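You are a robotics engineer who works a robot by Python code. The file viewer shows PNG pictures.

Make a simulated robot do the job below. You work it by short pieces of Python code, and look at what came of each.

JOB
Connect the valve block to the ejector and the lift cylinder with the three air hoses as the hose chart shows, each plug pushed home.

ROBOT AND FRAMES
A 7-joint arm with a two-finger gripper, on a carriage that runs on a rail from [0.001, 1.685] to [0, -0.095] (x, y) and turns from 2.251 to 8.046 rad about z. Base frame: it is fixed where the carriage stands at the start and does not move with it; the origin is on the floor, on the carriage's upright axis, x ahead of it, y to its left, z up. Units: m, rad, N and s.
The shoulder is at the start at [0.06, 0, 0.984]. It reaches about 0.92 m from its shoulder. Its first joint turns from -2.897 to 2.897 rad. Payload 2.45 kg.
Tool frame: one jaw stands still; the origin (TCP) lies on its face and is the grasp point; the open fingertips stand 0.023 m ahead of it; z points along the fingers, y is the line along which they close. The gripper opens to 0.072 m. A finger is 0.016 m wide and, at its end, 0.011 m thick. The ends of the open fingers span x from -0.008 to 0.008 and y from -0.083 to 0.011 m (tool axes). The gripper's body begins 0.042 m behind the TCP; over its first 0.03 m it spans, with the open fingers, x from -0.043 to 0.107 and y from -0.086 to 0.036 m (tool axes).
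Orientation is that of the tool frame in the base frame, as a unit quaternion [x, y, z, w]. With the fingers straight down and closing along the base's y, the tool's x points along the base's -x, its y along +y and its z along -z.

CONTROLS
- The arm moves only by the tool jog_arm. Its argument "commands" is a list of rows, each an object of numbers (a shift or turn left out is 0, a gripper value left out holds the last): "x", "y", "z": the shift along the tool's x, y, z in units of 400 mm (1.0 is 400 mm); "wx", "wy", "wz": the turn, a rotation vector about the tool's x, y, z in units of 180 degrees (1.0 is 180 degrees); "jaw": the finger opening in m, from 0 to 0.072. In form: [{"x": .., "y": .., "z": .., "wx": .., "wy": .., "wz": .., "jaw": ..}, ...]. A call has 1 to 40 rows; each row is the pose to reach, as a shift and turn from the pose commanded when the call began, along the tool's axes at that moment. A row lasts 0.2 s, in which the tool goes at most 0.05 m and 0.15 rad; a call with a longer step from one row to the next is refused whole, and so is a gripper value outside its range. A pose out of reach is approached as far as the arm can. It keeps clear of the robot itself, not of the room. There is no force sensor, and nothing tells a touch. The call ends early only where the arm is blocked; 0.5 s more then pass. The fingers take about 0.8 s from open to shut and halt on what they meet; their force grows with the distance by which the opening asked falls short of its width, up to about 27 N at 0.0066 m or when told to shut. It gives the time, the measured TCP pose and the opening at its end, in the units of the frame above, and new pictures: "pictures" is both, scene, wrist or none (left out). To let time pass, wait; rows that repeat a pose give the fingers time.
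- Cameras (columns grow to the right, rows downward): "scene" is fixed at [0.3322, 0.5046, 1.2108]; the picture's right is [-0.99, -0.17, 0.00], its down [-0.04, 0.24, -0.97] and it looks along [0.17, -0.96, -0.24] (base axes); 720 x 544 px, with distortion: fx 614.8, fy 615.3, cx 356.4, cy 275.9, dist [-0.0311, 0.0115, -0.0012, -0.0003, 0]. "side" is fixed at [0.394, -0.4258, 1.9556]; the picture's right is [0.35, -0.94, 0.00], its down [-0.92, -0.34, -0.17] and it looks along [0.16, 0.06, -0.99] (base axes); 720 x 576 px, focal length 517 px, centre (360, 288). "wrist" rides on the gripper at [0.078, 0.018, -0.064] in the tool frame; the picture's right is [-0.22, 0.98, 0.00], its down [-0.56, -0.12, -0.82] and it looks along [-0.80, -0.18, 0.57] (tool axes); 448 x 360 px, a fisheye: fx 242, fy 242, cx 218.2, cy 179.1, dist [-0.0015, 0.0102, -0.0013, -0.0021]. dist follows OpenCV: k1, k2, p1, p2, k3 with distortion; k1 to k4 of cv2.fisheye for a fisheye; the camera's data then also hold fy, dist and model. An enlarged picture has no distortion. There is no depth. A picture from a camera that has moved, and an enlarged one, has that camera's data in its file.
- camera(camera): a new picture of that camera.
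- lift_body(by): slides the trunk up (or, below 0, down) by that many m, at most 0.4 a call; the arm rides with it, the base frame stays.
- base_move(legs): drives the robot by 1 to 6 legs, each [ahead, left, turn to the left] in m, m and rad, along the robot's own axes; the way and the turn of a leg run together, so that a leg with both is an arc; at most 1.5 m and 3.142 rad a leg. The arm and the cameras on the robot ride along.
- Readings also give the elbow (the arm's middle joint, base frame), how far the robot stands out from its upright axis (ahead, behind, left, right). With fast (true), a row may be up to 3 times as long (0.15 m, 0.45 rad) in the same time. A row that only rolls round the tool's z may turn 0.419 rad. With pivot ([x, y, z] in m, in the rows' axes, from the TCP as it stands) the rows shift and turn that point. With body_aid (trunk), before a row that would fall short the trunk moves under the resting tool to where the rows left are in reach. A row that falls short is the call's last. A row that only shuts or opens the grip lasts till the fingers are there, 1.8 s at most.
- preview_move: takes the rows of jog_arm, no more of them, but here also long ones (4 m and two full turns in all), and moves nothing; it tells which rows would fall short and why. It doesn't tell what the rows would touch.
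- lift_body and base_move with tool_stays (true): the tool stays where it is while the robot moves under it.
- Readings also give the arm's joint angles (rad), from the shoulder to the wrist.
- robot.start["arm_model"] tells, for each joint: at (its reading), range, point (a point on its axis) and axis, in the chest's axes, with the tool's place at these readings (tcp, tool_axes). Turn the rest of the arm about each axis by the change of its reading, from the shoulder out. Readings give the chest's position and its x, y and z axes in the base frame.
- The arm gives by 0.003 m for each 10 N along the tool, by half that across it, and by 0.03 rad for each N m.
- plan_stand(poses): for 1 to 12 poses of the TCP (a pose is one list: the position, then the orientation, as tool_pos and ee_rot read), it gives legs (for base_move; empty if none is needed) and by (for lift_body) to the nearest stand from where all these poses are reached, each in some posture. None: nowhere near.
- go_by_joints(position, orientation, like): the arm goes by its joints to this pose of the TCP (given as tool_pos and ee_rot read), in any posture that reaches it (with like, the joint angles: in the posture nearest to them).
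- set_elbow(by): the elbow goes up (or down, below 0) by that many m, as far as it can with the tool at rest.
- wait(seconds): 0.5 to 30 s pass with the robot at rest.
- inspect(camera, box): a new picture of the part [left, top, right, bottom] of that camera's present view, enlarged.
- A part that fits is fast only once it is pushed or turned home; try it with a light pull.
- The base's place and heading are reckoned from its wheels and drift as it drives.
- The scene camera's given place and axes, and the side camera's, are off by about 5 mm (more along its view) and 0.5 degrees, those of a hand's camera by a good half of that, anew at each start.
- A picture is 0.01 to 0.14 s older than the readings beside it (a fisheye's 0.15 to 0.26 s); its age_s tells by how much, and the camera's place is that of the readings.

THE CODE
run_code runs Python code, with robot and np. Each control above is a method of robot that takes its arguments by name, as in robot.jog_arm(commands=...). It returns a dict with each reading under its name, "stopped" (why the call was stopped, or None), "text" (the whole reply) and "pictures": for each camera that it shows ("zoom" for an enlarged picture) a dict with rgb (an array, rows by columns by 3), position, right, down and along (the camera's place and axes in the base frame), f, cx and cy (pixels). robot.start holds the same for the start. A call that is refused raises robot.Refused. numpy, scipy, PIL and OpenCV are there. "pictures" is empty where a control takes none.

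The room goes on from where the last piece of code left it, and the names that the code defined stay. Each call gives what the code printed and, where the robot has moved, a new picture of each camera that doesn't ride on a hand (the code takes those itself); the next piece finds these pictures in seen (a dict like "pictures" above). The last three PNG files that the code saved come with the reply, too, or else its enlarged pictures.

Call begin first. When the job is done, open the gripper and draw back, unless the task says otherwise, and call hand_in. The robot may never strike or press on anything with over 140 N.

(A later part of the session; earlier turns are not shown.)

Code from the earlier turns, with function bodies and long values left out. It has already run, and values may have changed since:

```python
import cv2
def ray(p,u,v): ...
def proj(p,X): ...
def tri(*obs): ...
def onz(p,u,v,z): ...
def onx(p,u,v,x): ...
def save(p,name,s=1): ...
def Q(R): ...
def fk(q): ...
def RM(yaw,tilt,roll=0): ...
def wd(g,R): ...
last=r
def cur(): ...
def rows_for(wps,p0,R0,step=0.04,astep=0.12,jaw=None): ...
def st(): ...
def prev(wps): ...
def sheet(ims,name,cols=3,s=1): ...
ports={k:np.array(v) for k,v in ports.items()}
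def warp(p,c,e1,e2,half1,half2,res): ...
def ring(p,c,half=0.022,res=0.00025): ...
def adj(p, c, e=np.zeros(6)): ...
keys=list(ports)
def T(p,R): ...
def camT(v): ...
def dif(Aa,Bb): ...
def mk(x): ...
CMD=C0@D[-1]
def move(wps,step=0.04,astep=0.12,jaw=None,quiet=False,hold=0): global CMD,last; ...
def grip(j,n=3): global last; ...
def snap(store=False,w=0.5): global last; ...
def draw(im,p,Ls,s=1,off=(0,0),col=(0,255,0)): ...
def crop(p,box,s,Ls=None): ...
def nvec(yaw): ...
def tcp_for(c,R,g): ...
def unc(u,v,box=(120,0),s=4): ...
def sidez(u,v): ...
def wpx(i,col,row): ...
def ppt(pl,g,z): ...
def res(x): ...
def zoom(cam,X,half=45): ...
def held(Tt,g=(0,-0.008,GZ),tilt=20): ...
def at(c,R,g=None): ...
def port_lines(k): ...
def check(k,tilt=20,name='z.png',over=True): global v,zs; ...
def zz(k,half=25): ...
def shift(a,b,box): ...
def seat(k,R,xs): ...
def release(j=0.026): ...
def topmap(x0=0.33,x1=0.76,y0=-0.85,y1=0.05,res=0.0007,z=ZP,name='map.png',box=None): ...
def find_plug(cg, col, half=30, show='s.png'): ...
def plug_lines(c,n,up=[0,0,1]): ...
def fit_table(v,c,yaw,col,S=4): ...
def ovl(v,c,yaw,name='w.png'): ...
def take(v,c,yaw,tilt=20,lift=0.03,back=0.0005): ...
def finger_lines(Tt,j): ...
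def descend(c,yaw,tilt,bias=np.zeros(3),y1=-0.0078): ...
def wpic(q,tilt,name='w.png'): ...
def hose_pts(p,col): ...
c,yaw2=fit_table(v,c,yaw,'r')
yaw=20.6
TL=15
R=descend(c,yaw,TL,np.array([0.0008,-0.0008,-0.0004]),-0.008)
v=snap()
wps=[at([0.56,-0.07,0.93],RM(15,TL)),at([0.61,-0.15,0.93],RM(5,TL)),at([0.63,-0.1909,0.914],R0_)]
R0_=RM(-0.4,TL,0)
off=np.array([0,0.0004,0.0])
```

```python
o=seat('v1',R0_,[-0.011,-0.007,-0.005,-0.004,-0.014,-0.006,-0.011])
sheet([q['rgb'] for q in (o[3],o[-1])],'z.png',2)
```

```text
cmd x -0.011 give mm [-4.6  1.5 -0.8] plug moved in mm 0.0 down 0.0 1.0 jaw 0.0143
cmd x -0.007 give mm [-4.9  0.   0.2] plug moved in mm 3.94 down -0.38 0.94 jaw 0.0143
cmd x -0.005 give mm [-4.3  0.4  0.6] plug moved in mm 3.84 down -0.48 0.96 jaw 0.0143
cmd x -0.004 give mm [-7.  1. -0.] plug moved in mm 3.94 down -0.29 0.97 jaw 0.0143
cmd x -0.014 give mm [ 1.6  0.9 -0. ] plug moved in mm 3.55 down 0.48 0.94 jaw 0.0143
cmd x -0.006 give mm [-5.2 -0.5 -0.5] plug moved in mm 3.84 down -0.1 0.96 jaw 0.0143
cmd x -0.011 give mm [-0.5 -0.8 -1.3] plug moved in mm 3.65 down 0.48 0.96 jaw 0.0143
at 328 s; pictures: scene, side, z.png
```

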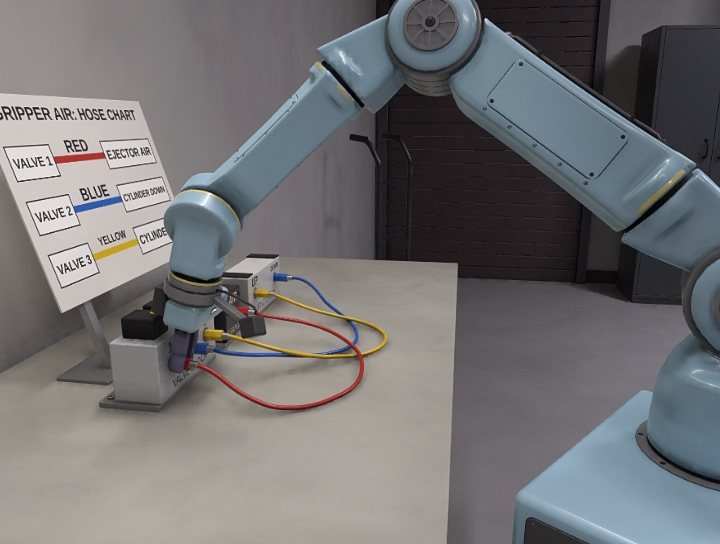

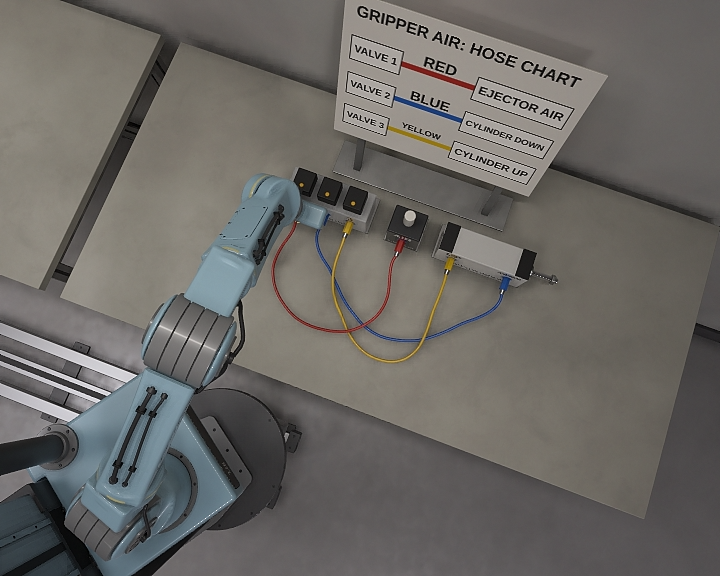

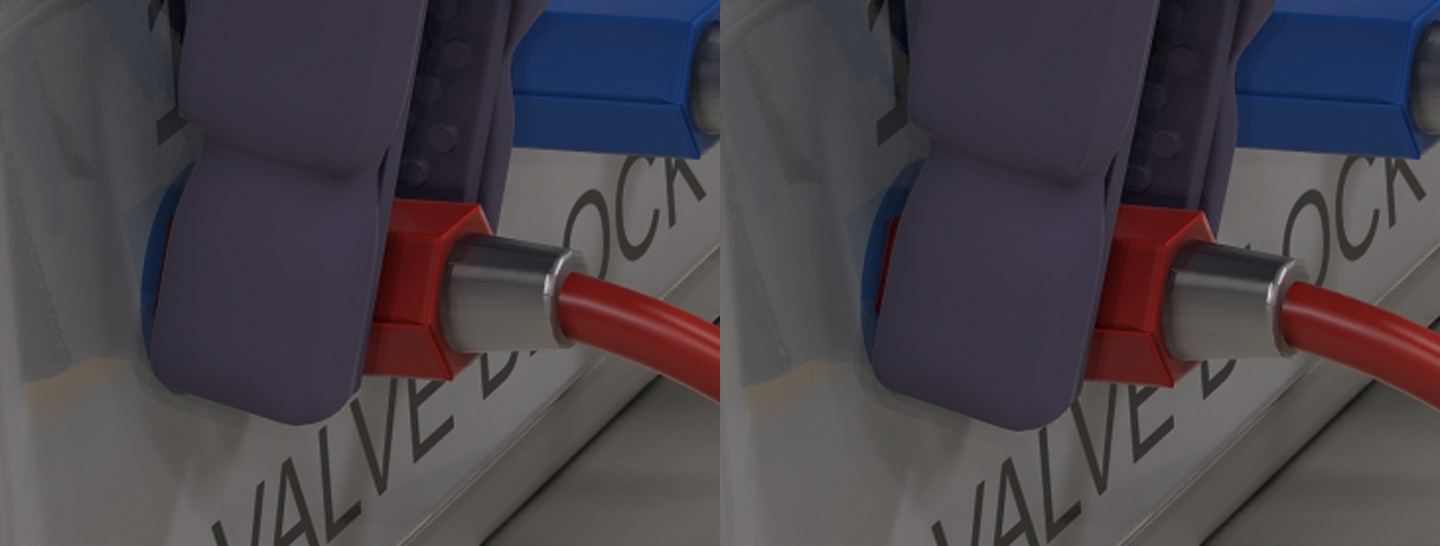

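```python
release()
move([([0.56,-0.17,1.06],RM(0,15)),([0.36,-0.25,1.20],RM(0,5)),([0.18,-0.48,1.24],RM(-20,0))])
grip(0.072,3)
last=robot.wait(seconds=10);st()
sheet([cv2.resize(zz(k)['rgb'],None,fx=0.66,fy=0.66,interpolation=cv2.INTER_AREA) for k in keys],'z.png',3)
sheet([cv2.resize(zoom('side',ports[k]+[-0.012,0,0],20)['rgb'],None,fx=0.66,fy=0.66,interpolation=cv2.INTER_AREA) for k in keys],'s.png',3)
save(robot.inspect(camera='side',box=[250,0,620,380])['pictures']['zoom'],'all.png')
```

```text
jaw 0.0254 None
t 330.4 tcp [ 0.6502 -0.1786  0.9769] w 0.0254 q [-0.262, 0.726, 0.382, 1.609, -0.595, 0.712, 0.052] chest z 1.054 stop None
   err [ 0.1  0.6 -1.1 -0.1 -0.1  0. ]
t 334.7 tcp [ 0.179  -0.4781  1.2407] w 0.0254 q [0.581, 0.033, -0.038, 1.765, -0.473, 1.602, -1.349] chest z 1.054 stop None
   err [-1.   1.9  0.7 -0.  -0.1 -0.1]
jaw 0.0715 None
t 345.9 tcp [ 0.1791 -0.4782  1.2406] w 0.0715 q [0.579, 0.033, -0.038, 1.765, -0.475, 1.602, -1.349] chest z 1.054 stop None
at 346 s; pictures: scene, side, z.png, s.png, all.png
```

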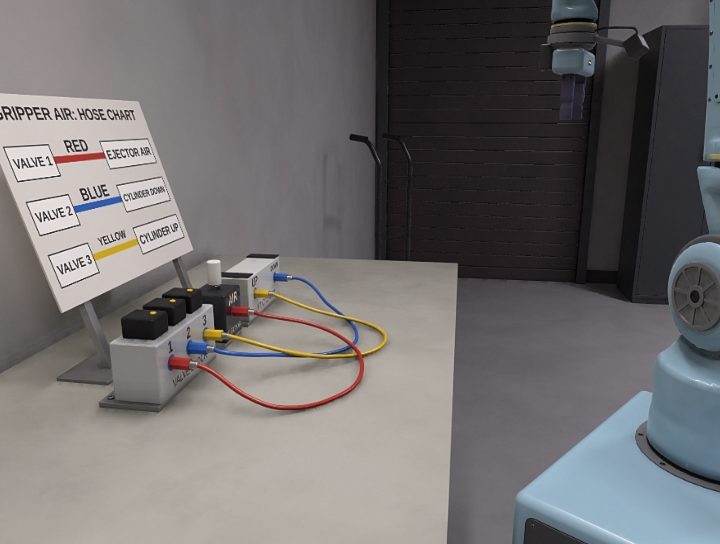

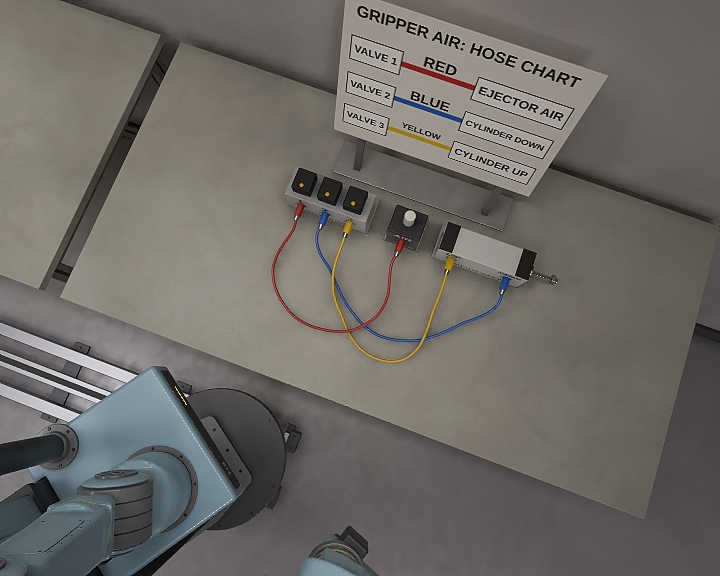

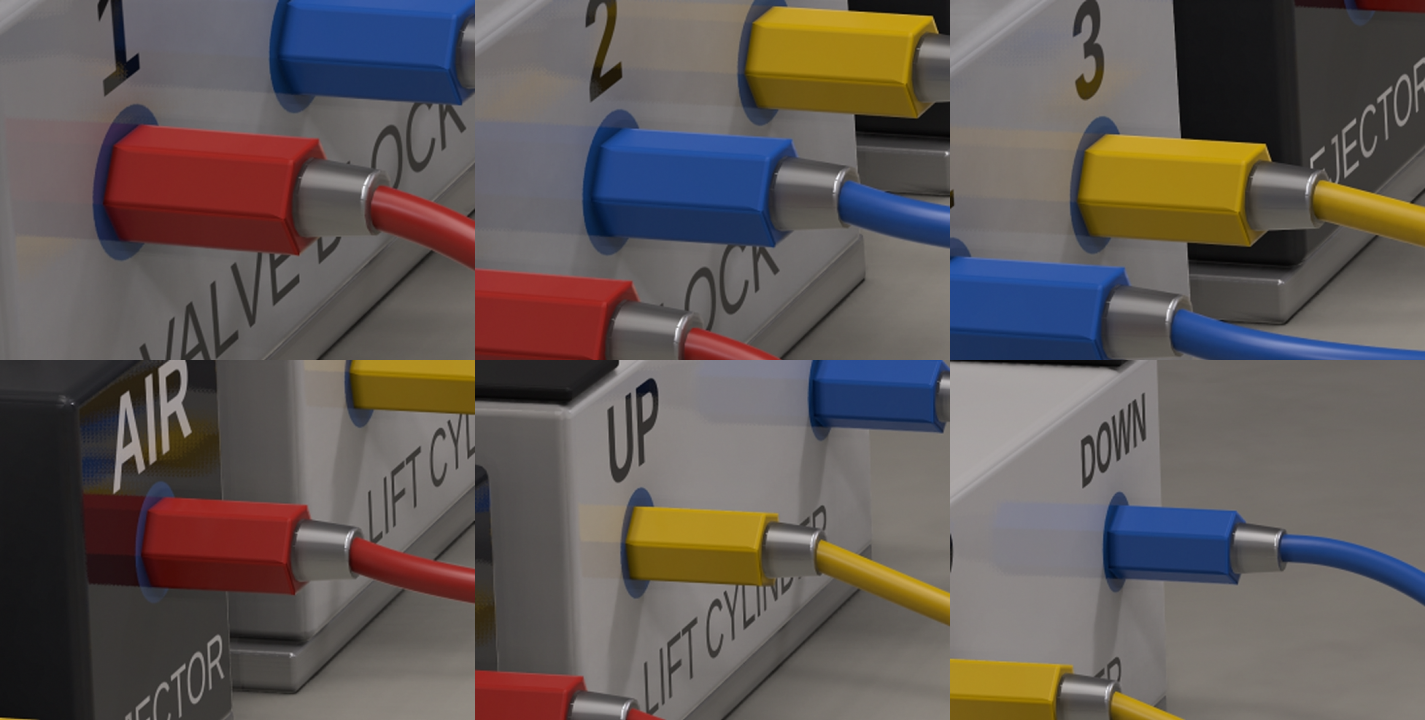

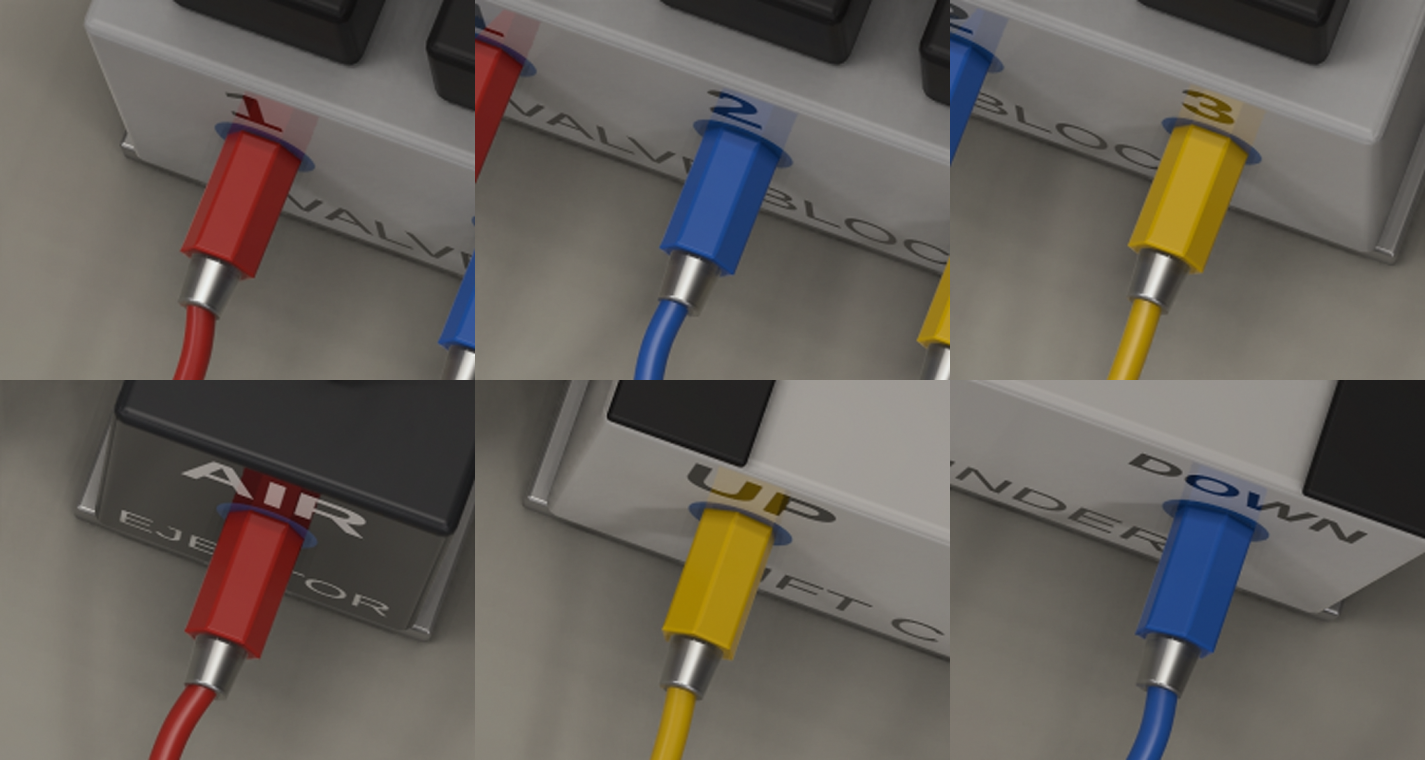

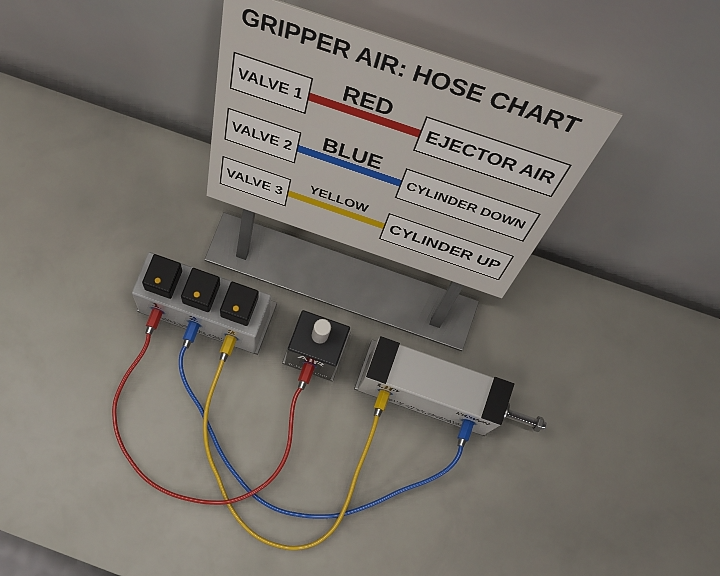

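Request:
hand_in()

```text
Handed in.
```

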